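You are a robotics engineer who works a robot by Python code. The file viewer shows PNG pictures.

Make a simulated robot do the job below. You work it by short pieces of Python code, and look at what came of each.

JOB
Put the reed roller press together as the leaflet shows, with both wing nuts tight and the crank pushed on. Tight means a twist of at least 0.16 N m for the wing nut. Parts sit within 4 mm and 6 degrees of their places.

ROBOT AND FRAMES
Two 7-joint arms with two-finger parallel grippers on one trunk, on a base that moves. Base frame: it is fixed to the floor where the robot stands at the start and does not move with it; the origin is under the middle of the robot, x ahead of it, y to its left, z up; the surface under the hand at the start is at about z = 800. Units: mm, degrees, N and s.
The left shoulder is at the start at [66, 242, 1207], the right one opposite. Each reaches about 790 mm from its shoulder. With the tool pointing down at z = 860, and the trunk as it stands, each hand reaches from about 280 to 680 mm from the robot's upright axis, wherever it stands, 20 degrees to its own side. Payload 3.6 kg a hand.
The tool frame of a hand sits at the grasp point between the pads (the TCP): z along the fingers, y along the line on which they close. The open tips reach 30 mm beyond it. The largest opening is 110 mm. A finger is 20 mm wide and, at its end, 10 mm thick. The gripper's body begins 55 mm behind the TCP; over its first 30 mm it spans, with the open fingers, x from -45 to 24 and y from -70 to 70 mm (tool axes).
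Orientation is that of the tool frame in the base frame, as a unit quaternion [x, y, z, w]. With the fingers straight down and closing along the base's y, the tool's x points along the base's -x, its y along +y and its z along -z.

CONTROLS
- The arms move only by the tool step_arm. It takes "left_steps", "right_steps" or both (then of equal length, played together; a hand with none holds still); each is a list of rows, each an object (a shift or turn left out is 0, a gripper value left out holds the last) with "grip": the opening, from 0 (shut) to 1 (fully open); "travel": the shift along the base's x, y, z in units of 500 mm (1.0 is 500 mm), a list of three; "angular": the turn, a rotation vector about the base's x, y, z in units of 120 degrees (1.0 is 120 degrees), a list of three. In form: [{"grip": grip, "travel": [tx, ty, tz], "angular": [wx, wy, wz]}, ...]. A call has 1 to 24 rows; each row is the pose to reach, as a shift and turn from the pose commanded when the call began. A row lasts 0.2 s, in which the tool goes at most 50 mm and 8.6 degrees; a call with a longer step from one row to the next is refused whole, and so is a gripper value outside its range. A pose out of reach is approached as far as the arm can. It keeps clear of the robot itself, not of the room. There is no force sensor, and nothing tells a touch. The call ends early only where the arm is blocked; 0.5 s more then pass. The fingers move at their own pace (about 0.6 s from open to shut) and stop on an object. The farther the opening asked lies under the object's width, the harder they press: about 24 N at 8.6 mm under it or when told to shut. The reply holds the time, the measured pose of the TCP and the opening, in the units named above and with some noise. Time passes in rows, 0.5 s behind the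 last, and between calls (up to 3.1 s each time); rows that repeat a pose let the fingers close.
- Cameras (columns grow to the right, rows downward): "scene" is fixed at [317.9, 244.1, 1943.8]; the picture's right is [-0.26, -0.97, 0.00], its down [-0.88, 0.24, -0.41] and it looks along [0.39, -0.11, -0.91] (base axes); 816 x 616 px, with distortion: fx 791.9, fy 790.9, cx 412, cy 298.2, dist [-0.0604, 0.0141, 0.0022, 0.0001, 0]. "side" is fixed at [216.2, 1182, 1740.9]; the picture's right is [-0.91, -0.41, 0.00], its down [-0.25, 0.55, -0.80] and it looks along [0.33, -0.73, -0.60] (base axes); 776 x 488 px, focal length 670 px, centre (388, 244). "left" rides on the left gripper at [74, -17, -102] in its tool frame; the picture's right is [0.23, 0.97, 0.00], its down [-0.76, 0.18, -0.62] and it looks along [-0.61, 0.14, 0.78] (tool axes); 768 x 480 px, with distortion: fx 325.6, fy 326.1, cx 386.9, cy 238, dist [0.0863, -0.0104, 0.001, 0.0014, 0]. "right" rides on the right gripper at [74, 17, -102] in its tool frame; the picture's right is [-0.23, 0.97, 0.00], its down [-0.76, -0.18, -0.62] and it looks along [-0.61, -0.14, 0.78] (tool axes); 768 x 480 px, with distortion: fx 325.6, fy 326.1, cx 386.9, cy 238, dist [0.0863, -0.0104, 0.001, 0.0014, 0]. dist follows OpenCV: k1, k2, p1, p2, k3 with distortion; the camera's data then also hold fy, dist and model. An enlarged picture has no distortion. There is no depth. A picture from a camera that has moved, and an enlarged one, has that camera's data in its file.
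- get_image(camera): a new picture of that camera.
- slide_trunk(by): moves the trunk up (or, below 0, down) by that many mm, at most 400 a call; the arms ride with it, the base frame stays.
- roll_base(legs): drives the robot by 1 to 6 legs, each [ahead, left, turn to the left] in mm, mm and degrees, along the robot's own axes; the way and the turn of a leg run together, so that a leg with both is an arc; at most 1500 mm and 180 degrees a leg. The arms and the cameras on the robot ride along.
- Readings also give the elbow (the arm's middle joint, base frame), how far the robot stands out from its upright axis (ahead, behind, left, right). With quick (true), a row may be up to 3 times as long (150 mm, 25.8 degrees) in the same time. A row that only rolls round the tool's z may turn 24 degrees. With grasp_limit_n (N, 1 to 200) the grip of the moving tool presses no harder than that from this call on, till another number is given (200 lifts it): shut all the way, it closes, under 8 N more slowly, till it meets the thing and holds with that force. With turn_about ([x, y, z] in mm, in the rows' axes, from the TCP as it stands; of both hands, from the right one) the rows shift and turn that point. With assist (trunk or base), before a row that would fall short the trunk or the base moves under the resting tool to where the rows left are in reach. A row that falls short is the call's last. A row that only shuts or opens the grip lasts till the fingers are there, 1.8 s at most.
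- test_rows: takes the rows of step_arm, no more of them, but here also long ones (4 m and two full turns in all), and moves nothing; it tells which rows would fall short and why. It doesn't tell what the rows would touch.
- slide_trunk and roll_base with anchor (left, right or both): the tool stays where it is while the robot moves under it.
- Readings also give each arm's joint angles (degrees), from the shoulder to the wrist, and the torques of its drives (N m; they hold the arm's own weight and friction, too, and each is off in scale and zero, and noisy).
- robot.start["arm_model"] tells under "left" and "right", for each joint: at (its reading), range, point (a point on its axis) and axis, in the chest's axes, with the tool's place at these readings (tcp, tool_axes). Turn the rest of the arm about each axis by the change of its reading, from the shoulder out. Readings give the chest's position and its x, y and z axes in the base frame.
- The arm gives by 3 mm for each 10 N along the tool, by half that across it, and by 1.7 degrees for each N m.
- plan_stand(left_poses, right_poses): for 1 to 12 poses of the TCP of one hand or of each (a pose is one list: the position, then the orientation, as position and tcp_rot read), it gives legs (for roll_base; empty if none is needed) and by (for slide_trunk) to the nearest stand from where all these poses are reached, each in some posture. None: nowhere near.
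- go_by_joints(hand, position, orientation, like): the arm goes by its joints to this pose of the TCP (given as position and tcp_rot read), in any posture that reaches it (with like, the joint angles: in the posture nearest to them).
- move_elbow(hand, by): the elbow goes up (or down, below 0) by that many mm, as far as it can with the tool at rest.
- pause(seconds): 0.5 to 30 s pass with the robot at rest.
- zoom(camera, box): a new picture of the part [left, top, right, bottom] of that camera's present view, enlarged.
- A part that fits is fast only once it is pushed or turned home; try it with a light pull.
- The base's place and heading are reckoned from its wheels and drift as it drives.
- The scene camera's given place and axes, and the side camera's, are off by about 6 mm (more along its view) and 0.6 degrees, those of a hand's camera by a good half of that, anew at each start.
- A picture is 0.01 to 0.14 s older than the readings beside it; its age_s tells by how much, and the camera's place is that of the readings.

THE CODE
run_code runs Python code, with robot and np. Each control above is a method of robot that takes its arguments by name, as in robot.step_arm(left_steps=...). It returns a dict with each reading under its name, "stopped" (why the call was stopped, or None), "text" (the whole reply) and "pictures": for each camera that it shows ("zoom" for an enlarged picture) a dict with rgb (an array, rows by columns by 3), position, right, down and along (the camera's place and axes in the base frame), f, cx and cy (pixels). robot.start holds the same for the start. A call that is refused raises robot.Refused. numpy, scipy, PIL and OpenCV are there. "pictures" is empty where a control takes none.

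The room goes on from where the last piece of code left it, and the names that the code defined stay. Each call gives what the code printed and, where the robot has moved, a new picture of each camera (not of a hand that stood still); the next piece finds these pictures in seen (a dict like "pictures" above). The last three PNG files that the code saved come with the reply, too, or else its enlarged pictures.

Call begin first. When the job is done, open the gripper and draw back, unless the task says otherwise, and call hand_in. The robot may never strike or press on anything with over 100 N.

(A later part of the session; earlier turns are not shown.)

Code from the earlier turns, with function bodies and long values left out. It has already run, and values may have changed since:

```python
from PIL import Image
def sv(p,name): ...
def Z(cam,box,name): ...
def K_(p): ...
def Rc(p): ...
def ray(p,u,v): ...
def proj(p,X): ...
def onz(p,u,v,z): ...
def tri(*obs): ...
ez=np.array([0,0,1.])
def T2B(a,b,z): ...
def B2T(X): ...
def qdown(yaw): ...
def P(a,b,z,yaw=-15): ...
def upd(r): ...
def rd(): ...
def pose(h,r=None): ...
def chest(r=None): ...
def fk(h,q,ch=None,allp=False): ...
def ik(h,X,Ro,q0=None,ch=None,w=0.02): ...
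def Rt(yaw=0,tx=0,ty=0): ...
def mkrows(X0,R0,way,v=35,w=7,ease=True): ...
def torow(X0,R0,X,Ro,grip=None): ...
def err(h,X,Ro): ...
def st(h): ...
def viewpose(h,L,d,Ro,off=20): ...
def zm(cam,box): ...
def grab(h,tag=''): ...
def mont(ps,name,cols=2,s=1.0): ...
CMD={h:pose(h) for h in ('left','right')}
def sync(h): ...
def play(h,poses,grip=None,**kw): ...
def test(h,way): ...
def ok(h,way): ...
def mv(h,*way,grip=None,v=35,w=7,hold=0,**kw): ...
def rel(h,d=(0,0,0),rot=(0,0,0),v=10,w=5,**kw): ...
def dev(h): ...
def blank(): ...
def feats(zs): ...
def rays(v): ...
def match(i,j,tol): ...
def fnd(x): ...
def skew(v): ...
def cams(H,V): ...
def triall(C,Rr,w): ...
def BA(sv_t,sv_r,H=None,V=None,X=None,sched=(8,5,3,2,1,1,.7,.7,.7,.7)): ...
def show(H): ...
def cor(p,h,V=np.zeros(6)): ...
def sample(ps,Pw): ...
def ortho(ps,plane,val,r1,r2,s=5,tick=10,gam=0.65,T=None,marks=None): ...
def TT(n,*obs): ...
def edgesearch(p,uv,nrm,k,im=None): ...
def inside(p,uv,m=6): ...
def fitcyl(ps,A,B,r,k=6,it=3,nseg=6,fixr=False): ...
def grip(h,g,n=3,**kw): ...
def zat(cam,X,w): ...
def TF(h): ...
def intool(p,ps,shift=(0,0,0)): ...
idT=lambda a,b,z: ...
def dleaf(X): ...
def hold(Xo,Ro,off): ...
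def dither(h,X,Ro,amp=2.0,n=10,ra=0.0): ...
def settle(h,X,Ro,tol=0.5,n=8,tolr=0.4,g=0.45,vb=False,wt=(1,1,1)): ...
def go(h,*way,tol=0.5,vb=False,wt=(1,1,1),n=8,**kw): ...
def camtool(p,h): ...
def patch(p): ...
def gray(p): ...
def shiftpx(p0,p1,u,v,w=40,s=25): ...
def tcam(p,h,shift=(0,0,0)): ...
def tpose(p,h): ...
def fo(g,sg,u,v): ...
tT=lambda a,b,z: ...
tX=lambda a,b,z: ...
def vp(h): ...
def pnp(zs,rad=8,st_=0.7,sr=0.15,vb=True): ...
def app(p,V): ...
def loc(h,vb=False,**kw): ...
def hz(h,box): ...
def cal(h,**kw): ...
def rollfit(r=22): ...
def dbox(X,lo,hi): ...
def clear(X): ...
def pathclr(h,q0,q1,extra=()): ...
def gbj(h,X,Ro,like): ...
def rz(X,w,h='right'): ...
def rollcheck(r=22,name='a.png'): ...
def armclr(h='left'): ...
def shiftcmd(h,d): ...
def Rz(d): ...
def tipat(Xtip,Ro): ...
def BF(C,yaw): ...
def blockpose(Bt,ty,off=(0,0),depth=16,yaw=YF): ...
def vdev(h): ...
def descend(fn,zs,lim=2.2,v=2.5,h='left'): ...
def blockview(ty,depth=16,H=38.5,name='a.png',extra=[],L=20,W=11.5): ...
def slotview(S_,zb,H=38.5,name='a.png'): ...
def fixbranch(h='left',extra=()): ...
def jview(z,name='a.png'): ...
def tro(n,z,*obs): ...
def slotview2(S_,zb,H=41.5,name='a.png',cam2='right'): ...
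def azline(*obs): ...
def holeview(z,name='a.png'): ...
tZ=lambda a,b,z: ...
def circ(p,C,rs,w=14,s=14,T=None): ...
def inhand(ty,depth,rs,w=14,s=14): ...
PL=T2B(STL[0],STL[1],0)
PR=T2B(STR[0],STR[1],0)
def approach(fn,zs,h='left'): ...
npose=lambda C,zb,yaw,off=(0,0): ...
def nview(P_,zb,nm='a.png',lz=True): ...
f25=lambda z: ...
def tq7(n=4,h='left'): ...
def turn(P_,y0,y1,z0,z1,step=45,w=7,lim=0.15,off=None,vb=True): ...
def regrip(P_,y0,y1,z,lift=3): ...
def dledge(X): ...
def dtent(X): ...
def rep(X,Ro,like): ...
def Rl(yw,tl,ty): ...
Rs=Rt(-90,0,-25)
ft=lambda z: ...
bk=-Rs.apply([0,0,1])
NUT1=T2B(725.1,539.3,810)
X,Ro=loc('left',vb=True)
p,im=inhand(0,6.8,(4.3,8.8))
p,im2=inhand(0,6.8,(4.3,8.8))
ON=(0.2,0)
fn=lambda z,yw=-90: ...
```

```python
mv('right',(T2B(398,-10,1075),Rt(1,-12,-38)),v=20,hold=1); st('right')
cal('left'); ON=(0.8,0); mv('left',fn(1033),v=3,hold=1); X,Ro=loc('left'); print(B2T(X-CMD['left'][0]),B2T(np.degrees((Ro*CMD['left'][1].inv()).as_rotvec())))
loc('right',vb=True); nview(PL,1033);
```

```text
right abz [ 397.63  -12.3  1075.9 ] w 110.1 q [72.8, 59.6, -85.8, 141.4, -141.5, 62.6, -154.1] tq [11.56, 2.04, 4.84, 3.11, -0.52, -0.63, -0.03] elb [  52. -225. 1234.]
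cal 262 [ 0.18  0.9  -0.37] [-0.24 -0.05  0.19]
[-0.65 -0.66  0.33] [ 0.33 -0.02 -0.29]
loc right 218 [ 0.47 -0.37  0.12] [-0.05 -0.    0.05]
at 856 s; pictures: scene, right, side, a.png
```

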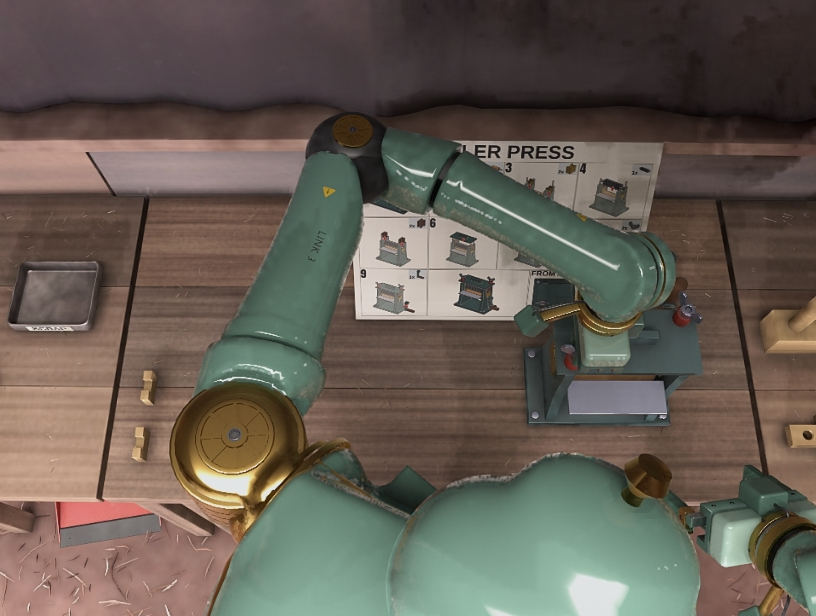

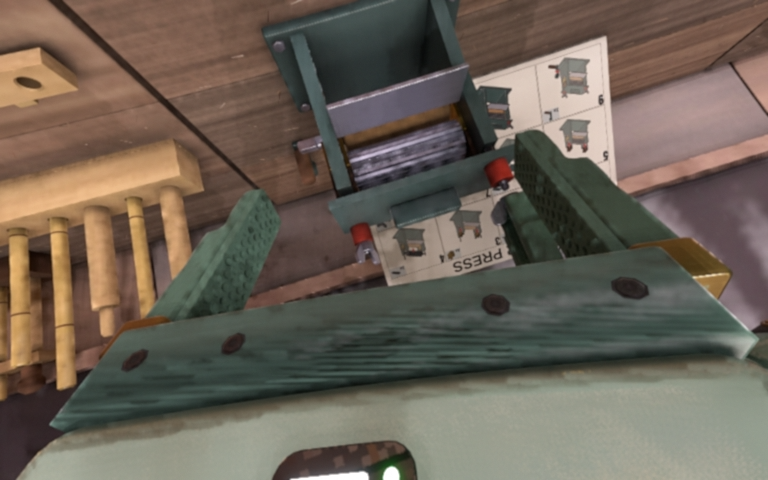

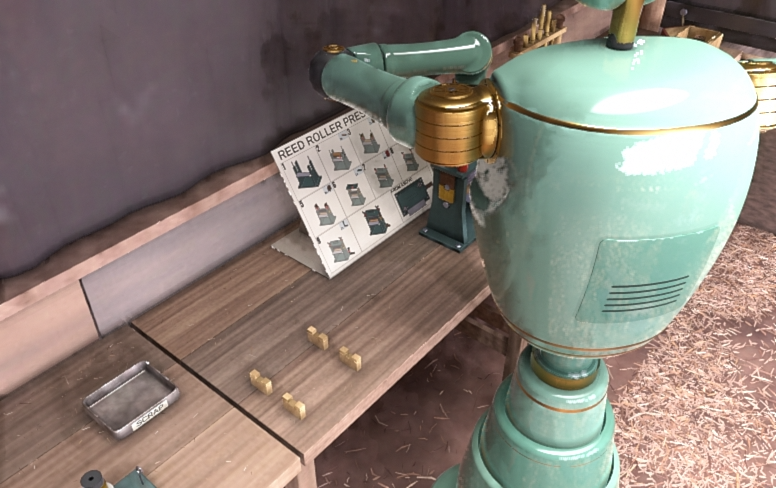

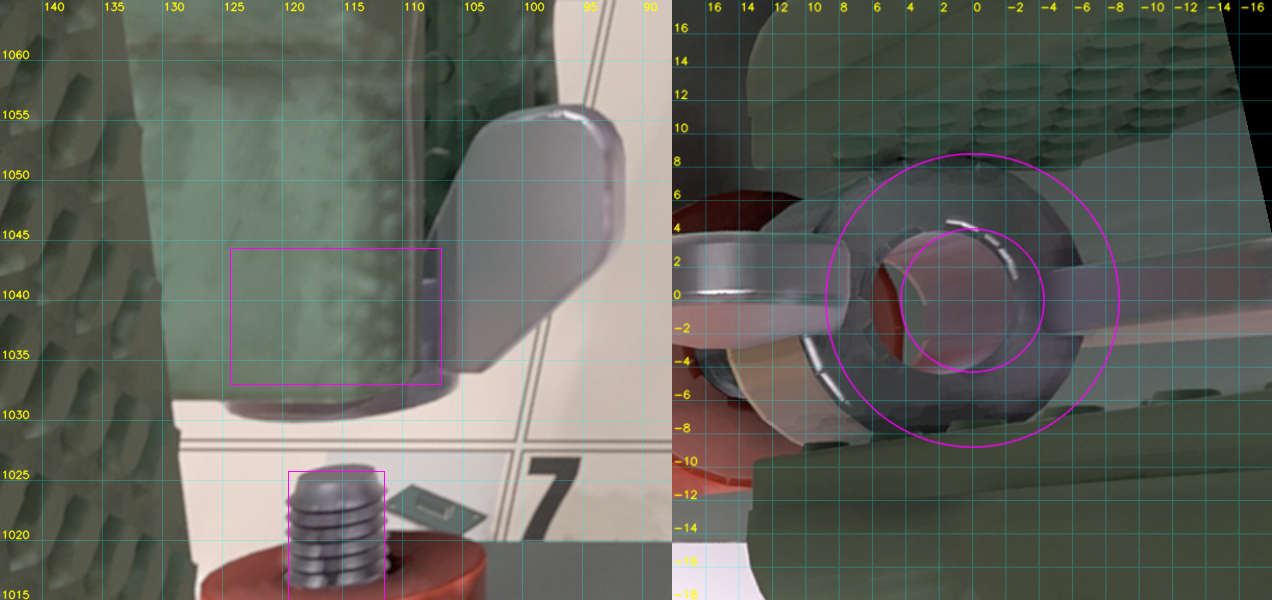

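```python
mv('left',fn(1033,-45),fn(1032,5),w=8,hold=2); st('left'); cal('left')
mv('left',fn(1029,5),v=2,hold=1); X,Ro=loc('left'); e=B2T(X-CMD['left'][0]); print(e)
i0=nview(PL,1028.2,None,False)
if np.hypot(e[0],e[1])>0.5: shiftcmd('left',(e[0]*.7,e[1]*.7,0))
descend(lambda z: fn(z,5),[1027,1025.5,1024,1022.5,1021.5],lim=1.8,v=1.5)
X,Ro=loc('left'); print(B2T(X),B2T(X-CMD['left'][0])); i1=nview(PL,1023.2,None,True); Image.fromarray(np.hstack([i0,i1])).save('a.png')
```

```text
left abz [ 573.83  115.24 1066.2 ] w 17.0 q [101.0, 29.4, -106.0, 111.2, 118.5, -90.6, 151.9] tq [15.05, -0.08, 5.82, -1.09, 0.1, 0.04, -0.22] elb [ 690.  370. 1325.]
cal 98 [-0.84 -0.45  0.16] [-0.05  0.19 -0.17]
[ 0.64 -0.38  0.39]
1027 [ 0.27 -0.7  -0.37] [-0.47 -1.14  0.2 ] [16.06, 0.26, 5.65, -1.36, 0.15, 0.06, -0.19]
1025.5 [-0.99  0.42  1.  ] [0.82 0.24 0.5 ] [15.55, -0.2, 5.57, -1.38, 0.06, -0.03, -0.16]
1024 [0.5  0.08 0.48] [-0.44 -1.23  0.6 ] [16.48, 0.01, 6.27, -1.87, -0.2, -0.07, -0.23]
1022.5 [0.44 0.09 1.91] [-0.44 -1.23  2.1 ] [14.9, -0.29, 5.05, -1.99, -0.08, 0.01, -0.24]
HELD UP
[ 573.81  115.53 1057.5 ] [ 0.14 -0.06  2.  ]
at 863 s; pictures: scene, left, side, a.png
```

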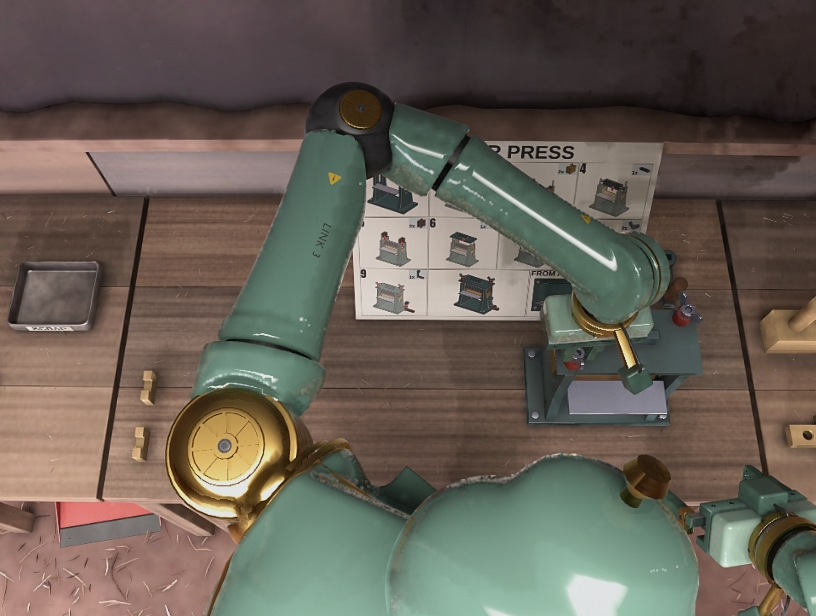

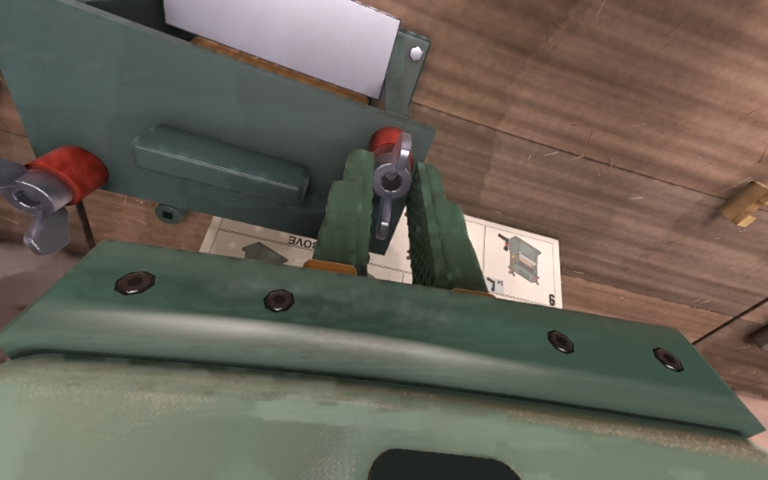

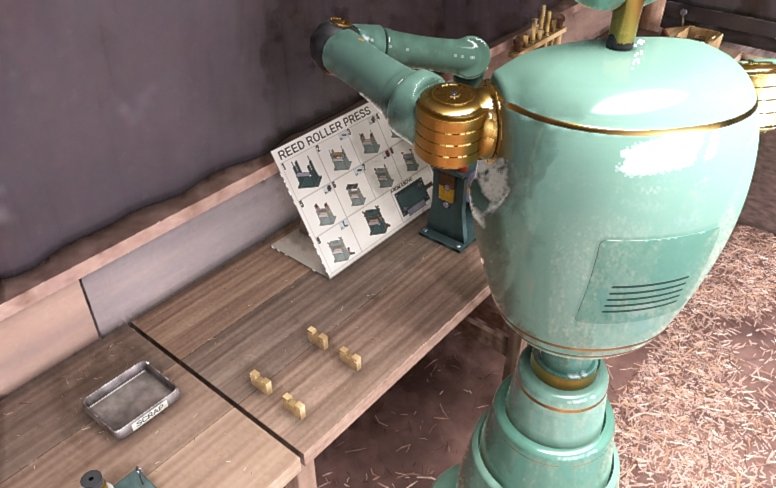

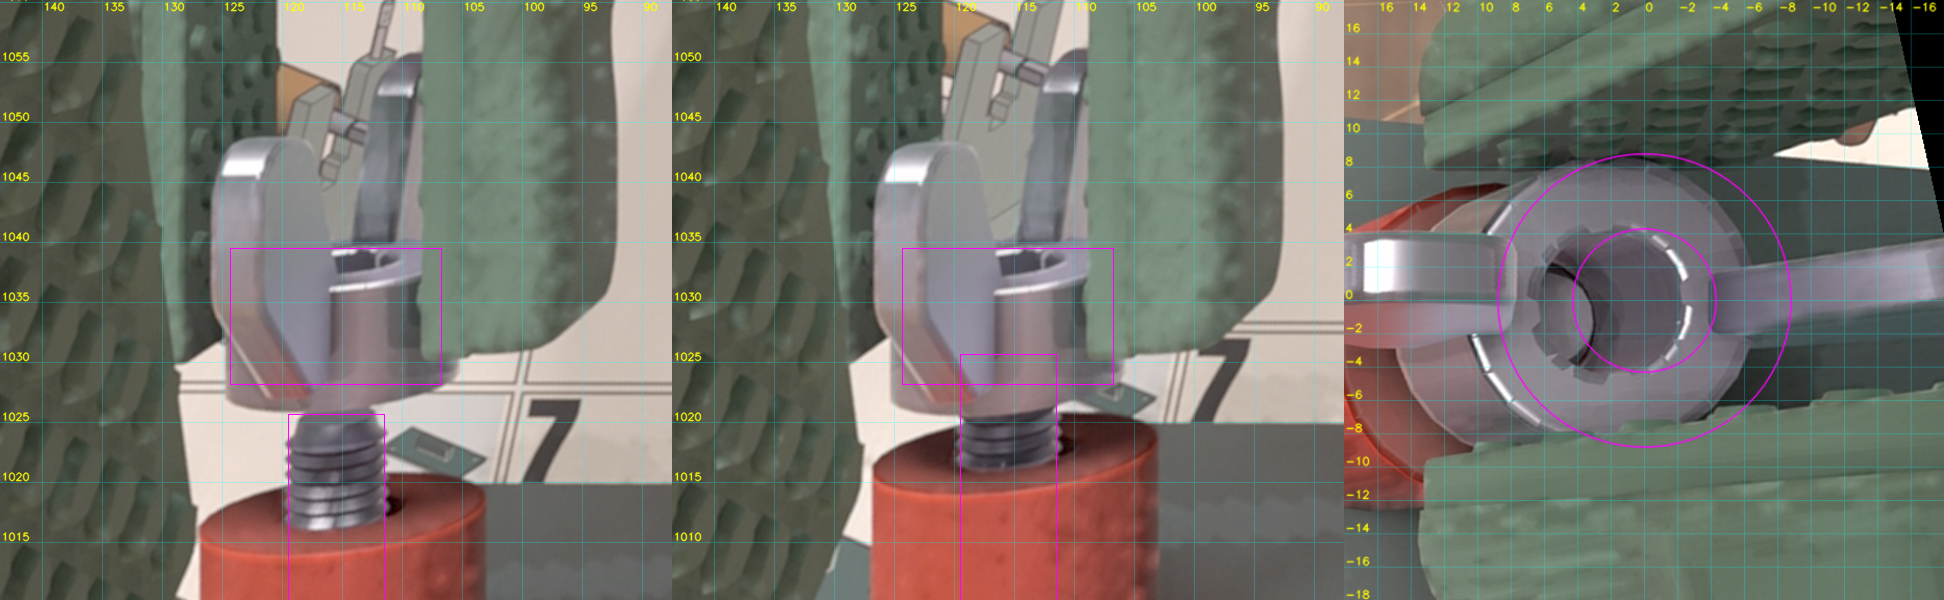

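```python
def turn2(P_,y0,y1,z0,z1,step=45,w=8,lim=0.12,off=(0,0)):
    n=int(np.ceil(abs(y1-y0)/step)); out=[]
    for i in range(1,n+1):
        y=y0+(y1-y0)*i/n; z=z0+(z1-z0)*i/n
        play('left',mkrows(*CMD['left'],[npose(P_,z,y,off)],35,w)); r=rd(); d,do=dev('left'); t=r['left_joint torques']
        out.append('%.0f:dz%.1f,t%.2f'%(y,d[2],t[6]))
        if abs(t[6]+0.23)>lim: print(' '.join(out),'TORQUE'); return y,True
    print(' '.join(out)); return y,False
print(test('left',[npose(PL,1022,-85,ON),npose(PL,1022,-180,ON),npose(PL,1021.5,-270,ON)]))
yw,hit=turn2(PL,5,-90,1022.5,1022.2,step=32,w=7,off=ON); i0=nview(PL,1023,None,False)
if not hit: yw,hit=turn2(PL,-90,-270,1022.2,1021.6,step=36,w=7,off=ON)
i1=nview(PL,1023,None,False); st('left')
mv('left',npose(PL,1026.3,yw,ON),v=1.5,hold=2); print(dev('left'),vdev('left'),rd()['left_joint torques'])
i2=nview(PL,1023,None,False)
mv('left',npose(PL,1023.3,yw,ON),v=1.5,hold=1)
Image.fromarray(np.hstack([i0,i1,i2])).save('a.png'); Image.fromarray(inhand(0,6,(4.3,8.8),w=22,s=8)[1]).save('b.png')
```

```text
left hand would fall short: row 10, 11, 12, 13, 14, 15 (row 10: joint 3, 7 at its end (1 is at the shoulder); short by 2.0 mm and 123.0 degrees; another posture of the arm reaches the last pose; with assist the robot looks for a place from which the rows are in reach)
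-27:dz2.1,t-0.25 -58:dz2.3,t-0.28 -90:dz2.3,t-0.23
-126:dz3.1,t-0.25 -162:dz3.0,t-0.24 -198:dz3.0,t-0.22 -234:dz2.9,t-0.21 -270:dz2.0,t-0.30
left abz [ 572.61  115.54 1056.6 ] w 17.0 q [66.8, 27.9, -67.1, 111.7, 121.2, -135.4, -103.6] tq [13.43, 1.01, 4.59, 0.6, 0.09, -0.19, -0.3] elb [ 670.  382. 1173.]
(array([-0.27, -0.78, -2.7 ]), array([-0.18,  0.14,  0.14])) [ 0.38  0.54 -2.99] [17.99, -0.95, 7.75, 2.27, 0.31, -0.02, -0.25]
at 880 s; pictures: scene, left, side, b.png
```

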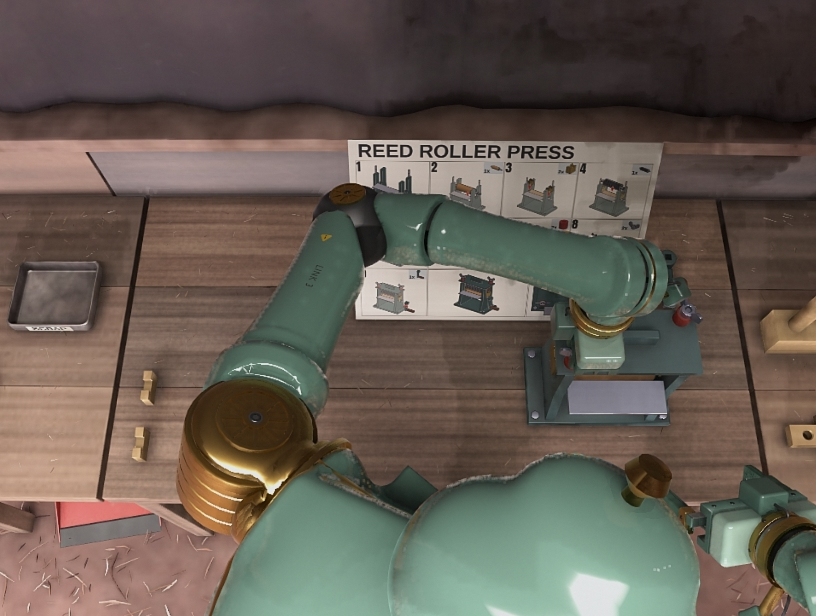

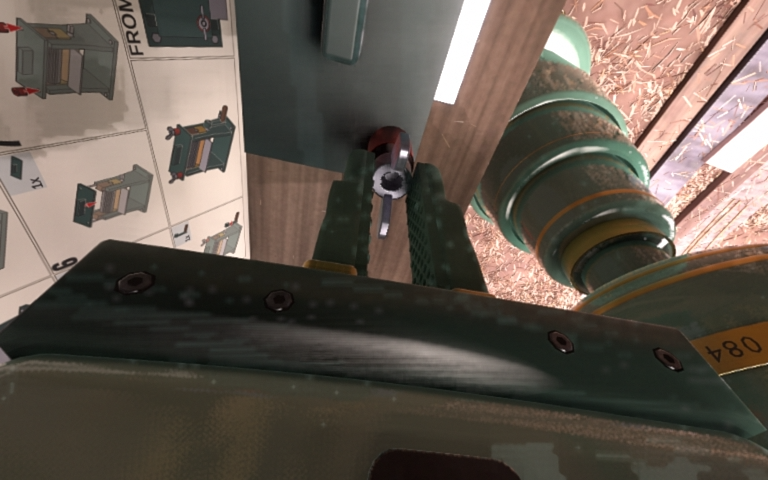

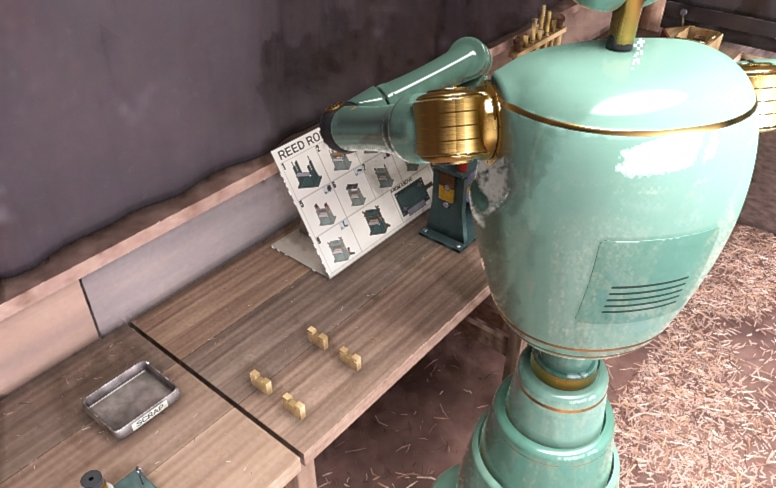

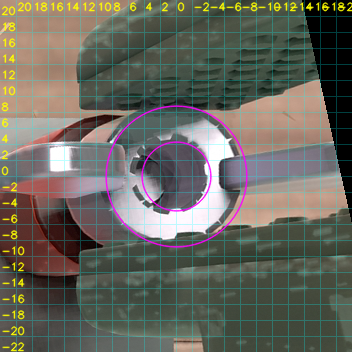

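```python
zb=1022.7; ims=[]
for k in range(5):
    y0=yw+180+(1 if k==0 else 0.5)
    ims.append(regrip(PL,yw,y0,zb))
    yw,hit=turn2(PL,y0,y0-180,zb-0.3,zb-0.9,step=45 if k<3 else 26,w=8,lim=0.12)
    if hit: break
    zb-=0.625
ims.append(inhand(0,6.5,(4.3,8.8),w=22,s=8)[1])
Image.fromarray(np.vstack([np.hstack((ims+ims[-1:]*3)[:3]),np.hstack((ims[3:]+ims[-1:]*3)[:3])])).save('b.png'); loc('right'); nview(PL,zb,'a.png',False); print(yw,zb,hit)
```

```text
regrip [ 0.7  -0.14  0.3 ] w 16.9 -0.21
-134:dz0.2,t-0.30 -179:dz0.9,t-0.27 -224:dz1.0,t-0.24 -269:dz0.9,t-0.22
regrip [-1.41 -0.39  0.62] w 17.1 -0.26
-134:dz-1.6,t-0.25 -178:dz-1.7,t-0.26 -224:dz-1.6,t-0.30 -268:dz-0.6,t-0.29
regrip [-2.38 -1.38 -0.05] w 17.0 -0.27
-133:dz1.9,t-0.21 -178:dz1.9,t-0.28 -223:dz1.3,t-0.20 -268:dz1.2,t-0.26
regrip [1.93 0.3  1.38] w 16.9 -0.23
-113:dz1.6,t-0.30 -139:dz1.5,t-0.27 -165:dz1.5,t-0.30 -190:dz1.5,t-0.28 -216:dz1.5,t-0.22 -242:dz1.0,t-0.29 -268:dz1.0,t-0.27
regrip [-0.67 -1.23  0.4 ] w 17.1 -0.26
-113:dz1.8,t-0.29 -138:dz1.7,t-0.30 -164:dz1.7,t-0.29 -190:dz1.6,t-0.27 -216:dz1.7,t-0.32 -241:dz1.7,t-0.30 -267:dz1.7,t-0.30
-267.0 1019.575 False
at 967 s; pictures: scene, left, side, b.png, a.png
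```

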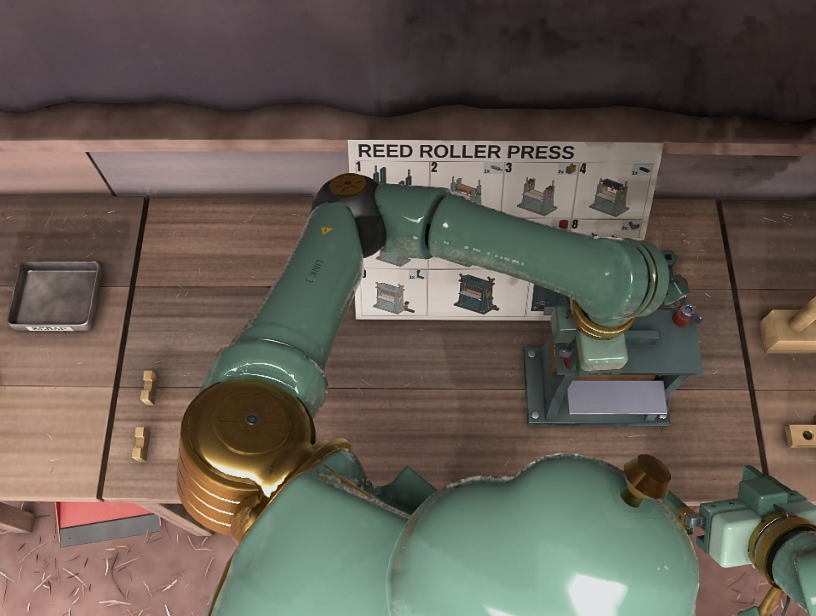

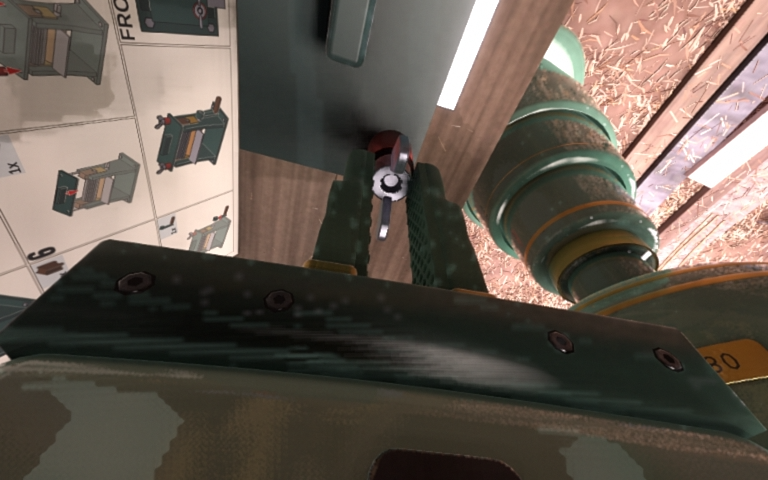

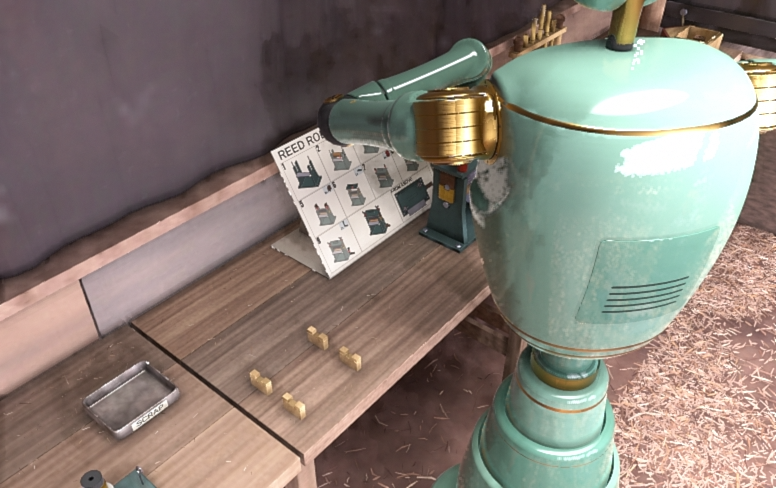

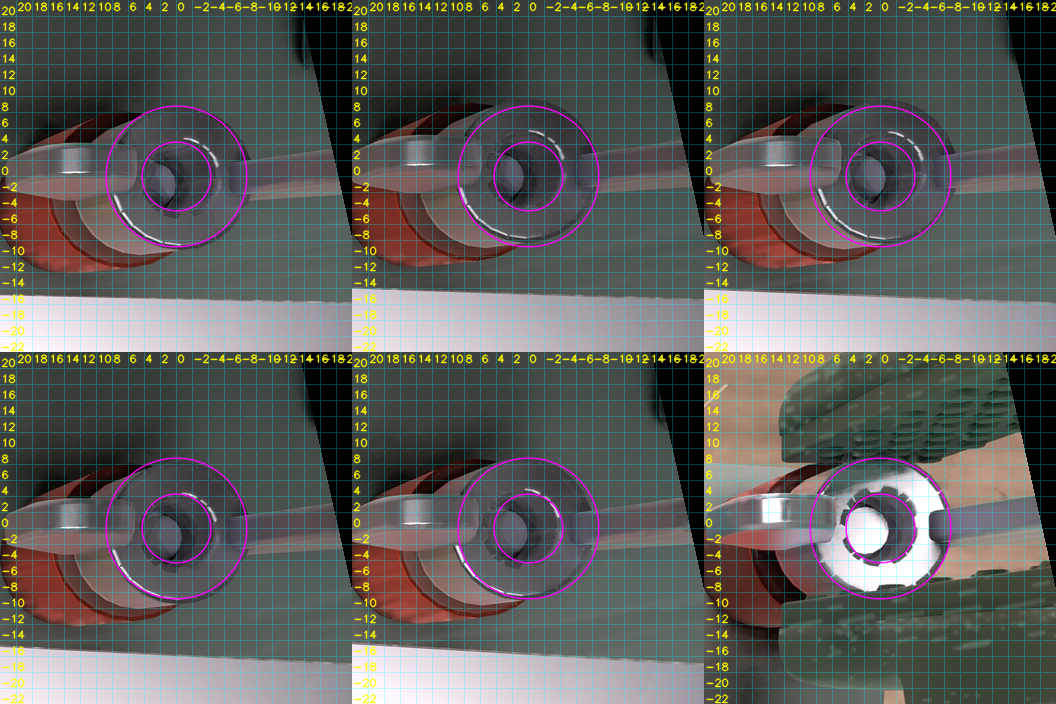

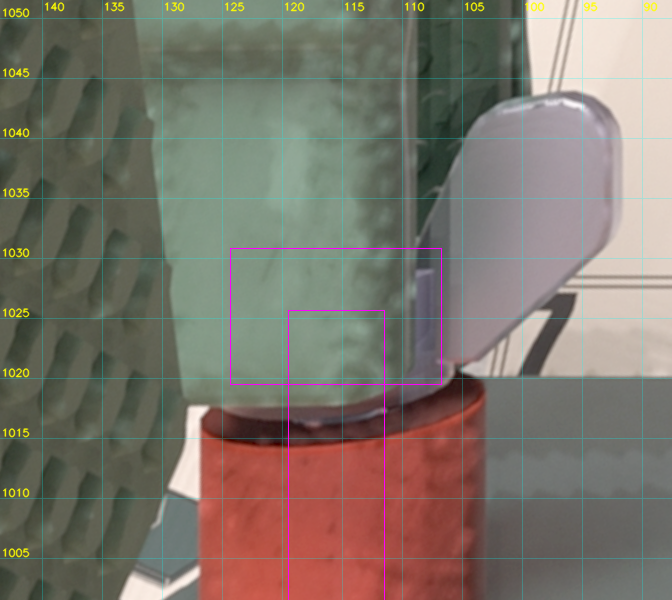

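```python
for k in range(3):
    y0=yw+180
    regrip(PL,yw,y0,zb)
    yw,hit=turn2(PL,y0,y0-180,zb-0.2,zb-0.7,step=15,w=7.5,lim=0.14)
    if hit: break
    zb-=0.625
print(yw,zb,hit); st('left'); print(dev('left'))
i1=nview(PL,zb,None,False); p,i2=inhand(0,6.5,(4.3,8.8),w=25,s=12); Image.fromarray(np.hstack([i1,i2])).save('a.png')
```

```text
regrip [-0.37 -1.56  1.72] w 16.7 -0.26
-102:dz1.8,t-0.27 -117:dz1.8,t-0.24 -132:dz1.8,t-0.25 -147:dz1.8,t-0.24 -162:dz1.7,t-0.25 -177:dz1.8,t-0.21 -192:dz1.7,t-0.25 -207:dz1.8,t-0.26 -222:dz0.8,t-0.27 -237:dz0.8,t-0.28 -252:dz0.8,t-0.23 -267:dz0.8,t-0.27
regrip [ 0.38 -1.26 -0.25] w 17.0 -0.21
-102:dz1.0,t-0.24 -117:dz1.0,t-0.31 -132:dz1.0,t-0.27 -147:dz1.0,t-0.24 -162:dz1.2,t-0.30 -177:dz1.3,t-0.35 -192:dz1.2,t-0.43 TORQUE
-192.0 1018.95 True
left abz [ 571.56  115.57 1052.7 ] w 16.0 q [79.8, 30.7, -83.5, 111.0, 116.3, -114.4, -35.1] tq [14.69, -0.4, 5.98, 0.15, -0.08, -0.09, -0.43] elb [ 685.  380. 1232.]
(array([-1.32,  0.05,  1.24]), array([-0.12,  0.11,  0.4 ]))
at 1008 s; pictures: scene, left, side, a.png
```

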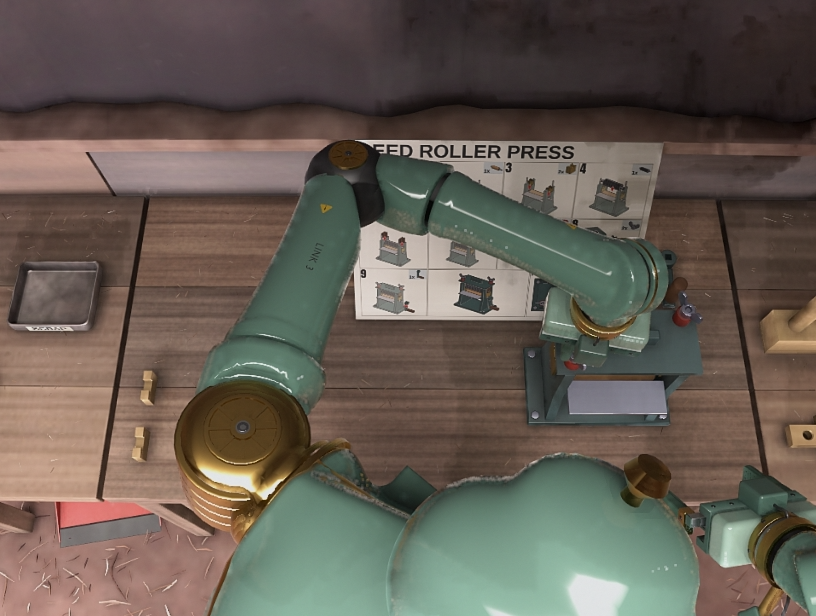

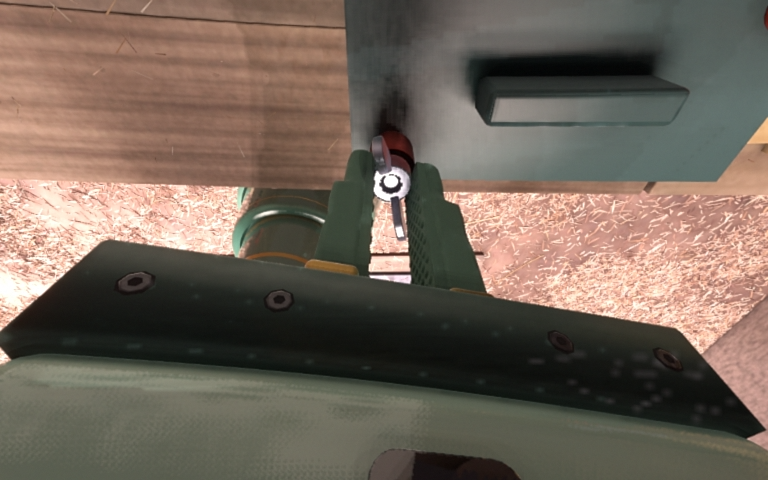

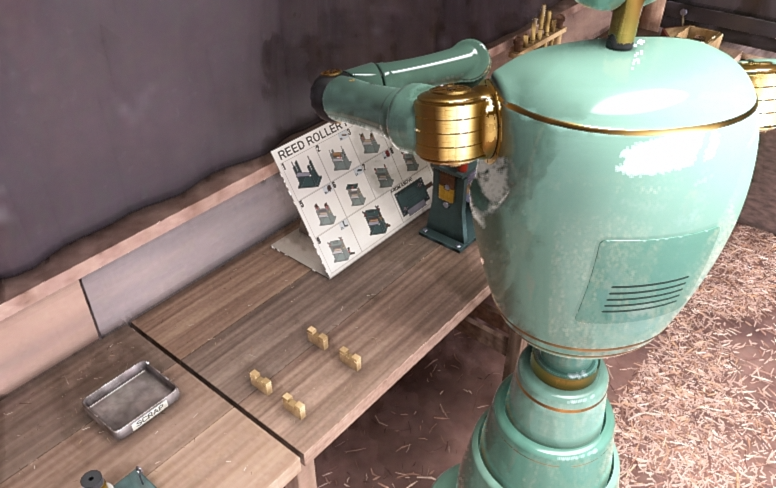

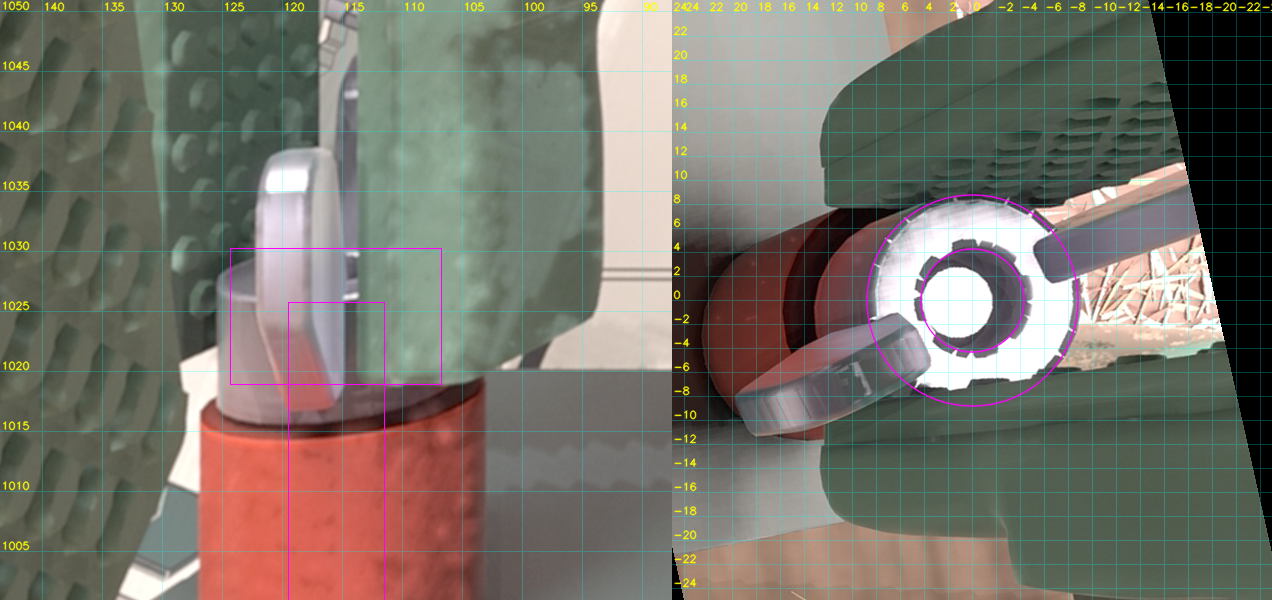

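```python
def snug(P_,yw,z,tgt=0.5,step=1.5,n=12):
    for i in range(n):
        yw-=step; play('left',[npose(P_,z,yw)]*2); r=rd(); t=r['left_joint torques'][6]; print('%.1f'%yw,'t7',t,'twist',dev('left')[1][2].round(2),'w',r['left_gripper_width'])
        if -0.23-t>tgt: break
    return yw
yw=snug(PL,yw,1018.5)
upd(robot.pause(seconds=1.0)); print('held',rd()['left_joint torques'][6],dev('left')[1])
i1=inhand(0,6.5,(4.3,8.8),w=25,s=12)[1]
grip('left',56,3); print('free',rd()['left_joint torques'][6],dev('left')[1])
mv('left',npose(PL,1021,yw),v=3); mv('left',npose(PL,1021,-180),w=6,hold=1)
i2=inhand(0,3.5,(4.3,8.8),w=25,s=12)[1]; Image.fromarray(np.hstack([i1,i2])).save('a.png')
```

```text
-193.5 t7 -0.51 twist 0.73 w 16.0
-195.0 t7 -0.48 twist 0.82 w 16.0
-196.5 t7 -0.48 twist 0.4 w 16.1
-198.0 t7 -0.52 twist 0.37 w 16.7
-199.5 t7 -0.51 twist 0.67 w 16.7
-201.0 t7 -0.52 twist 0.47 w 16.7
-202.5 t7 -0.51 twist 0.67 w 16.5
-204.0 t7 -0.51 twist 0.83 w 16.5
-205.5 t7 -0.53 twist 0.73 w 16.5
-207.0 t7 -0.56 twist 0.63 w 16.5
-208.5 t7 -0.61 twist 0.94 w 16.4
-210.0 t7 -0.72 twist 1.1 w 16.5
held -0.7 [0.14 0.21 1.1 ]
free -0.22 [ 0.24  0.08 -0.03]
at 1019 s; pictures: scene, left, side, a.png
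```

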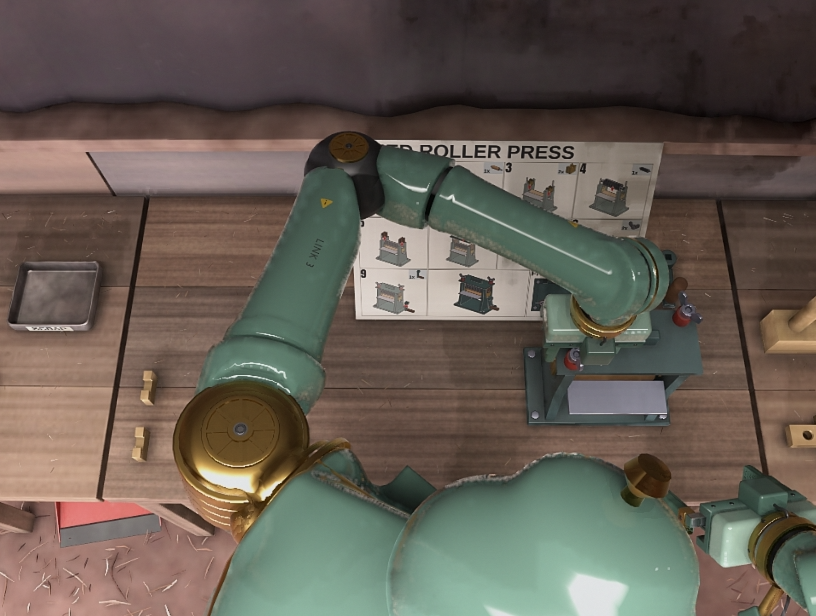

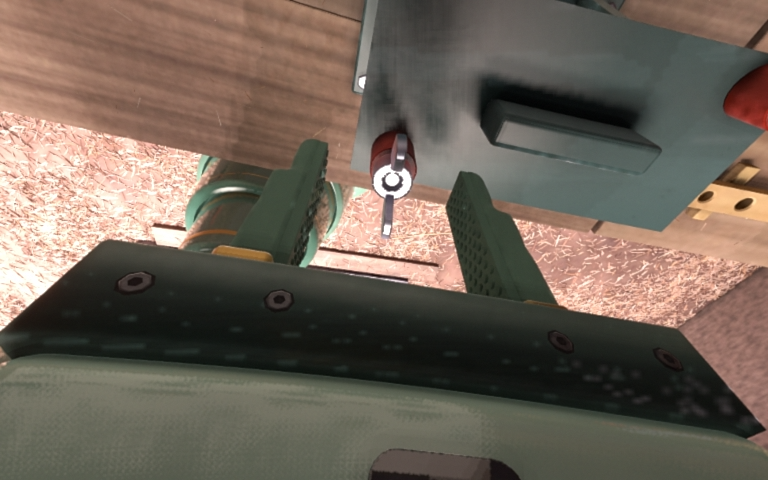

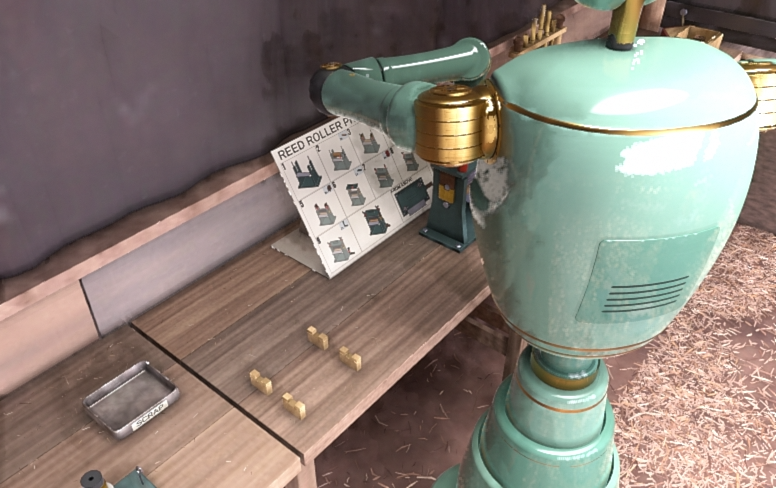

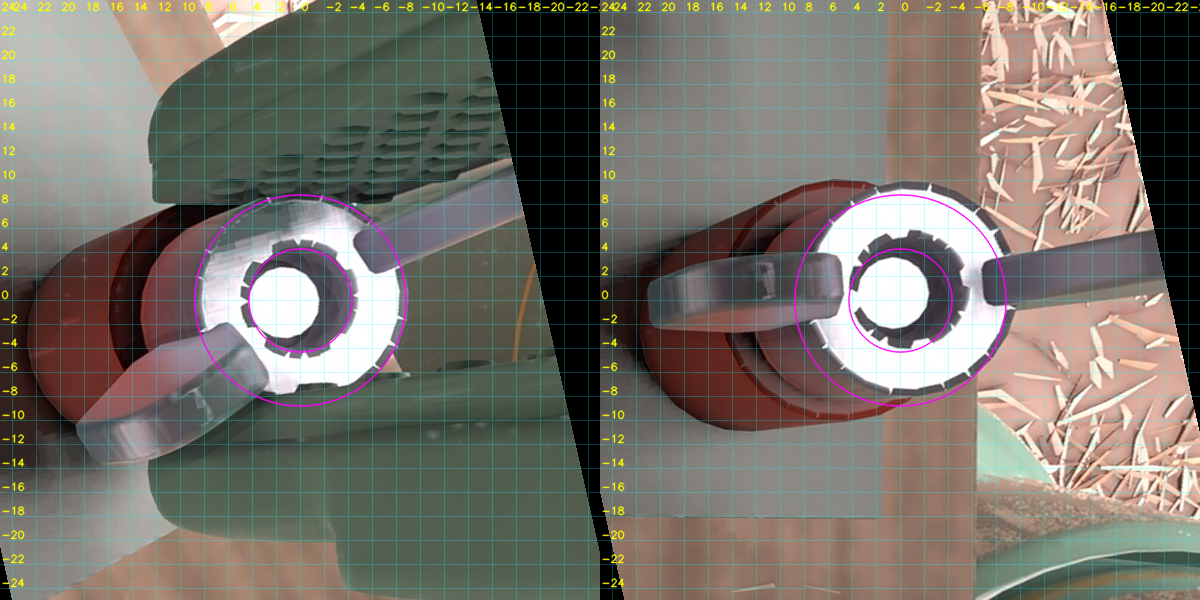

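```python
mv('left',npose(PL,1070,-180),v=15); mv('left',npose(PR,1070,-168),v=30); mv('left',npose(PR,1035,-168),v=12,hold=1); cal('left')
mv('left',npose(PR,1018.7,-168),v=4,hold=1); i0=inhand(0,6,(4.3,8.8),w=25,s=10)[1]; print(dev('left'))
Image.fromarray(i0).save('a.png')
```

```text
cal 126 [0.1  0.55 0.86] [ 0.16 -0.1   0.16]
(array([0.35, 0.29, 1.  ]), array([ 0.14, -0.08,  0.14]))
at 1026 s; pictures: scene, left, side, a.png
```

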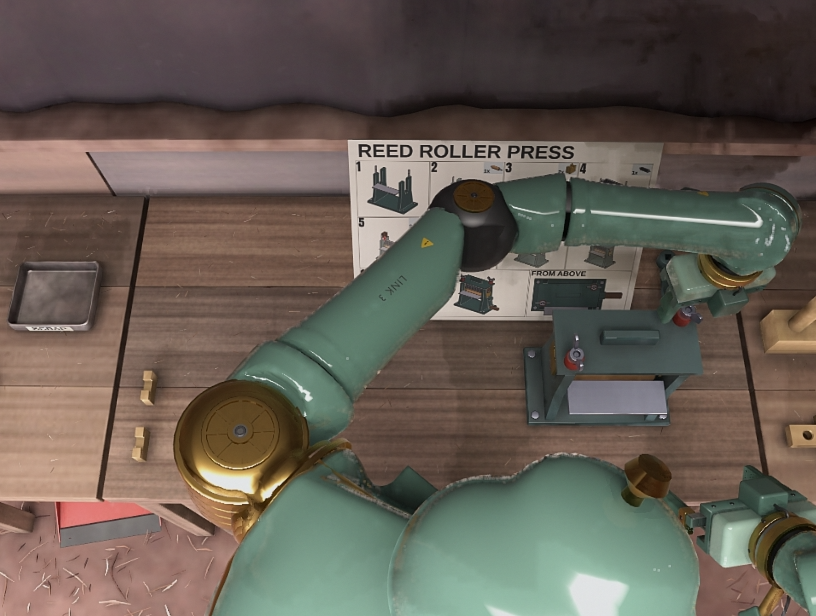

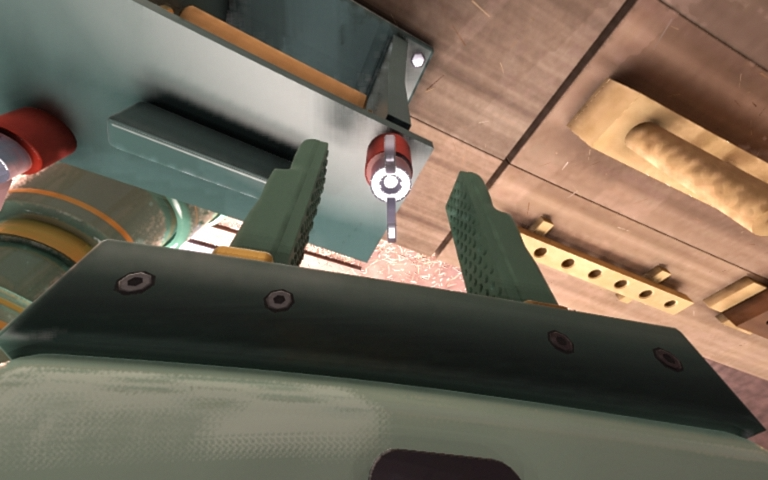

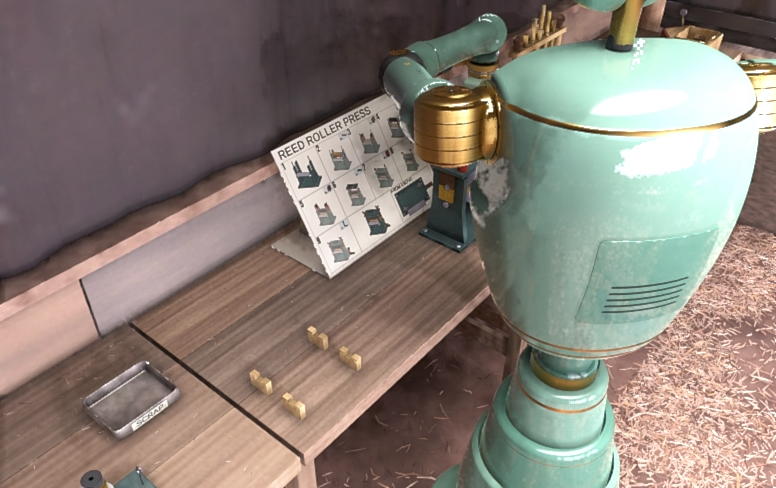

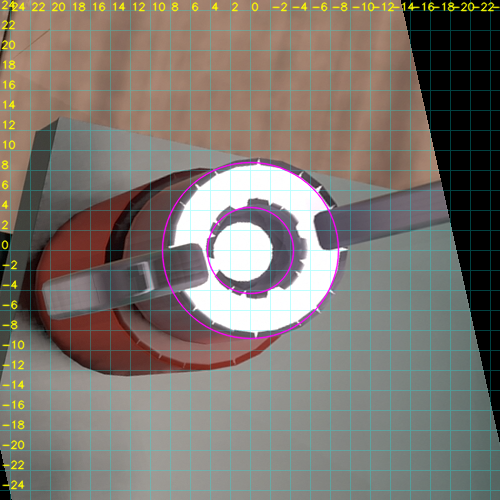

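```python
grip('left',24,2); grip('left',5,4)
yw=snug(PR,-168,1018.7,tgt=0.33,step=2,n=12)
grip('left',56,3); print('free',rd()['left_joint torques'][6])
mv('left',npose(PR,1018.7,-168),w=5,hold=1); i1=inhand(0,6,(4.3,8.8),w=25,s=10)[1]
Image.fromarray(np.hstack([i0,i1])).save('a.png')
mv('left',npose(PR,1080,-168),v=15); mv('left',npose(PR,1085,-90),w=8,hold=1); st('left')
```

```text
-170.0 t7 -0.26 twist 0.07 w 16.0
-172.0 t7 -0.2 twist 0.0 w 15.9
-174.0 t7 -0.25 twist 0.05 w 15.8
-176.0 t7 -0.36 twist 0.22 w 15.8
-178.0 t7 -0.29 twist 0.48 w 15.7
-180.0 t7 -0.48 twist 0.3 w 15.8
-182.0 t7 -0.44 twist 0.56 w 16.3
-184.0 t7 -0.48 twist 0.47 w 16.2
-186.0 t7 -0.58 twist 0.61 w 16.4
free -0.23
left abz [ 632.34  -32.03 1118.6 ] w 55.5 q [98.3, 6.1, -94.9, 63.0, 129.7, -106.9, 40.2] tq [19.5, -0.22, 5.41, -1.71, 0.13, -0.08, -0.29] elb [ 636.  257. 1314.]
at 1040 s; pictures: scene, left, side, a.png
```

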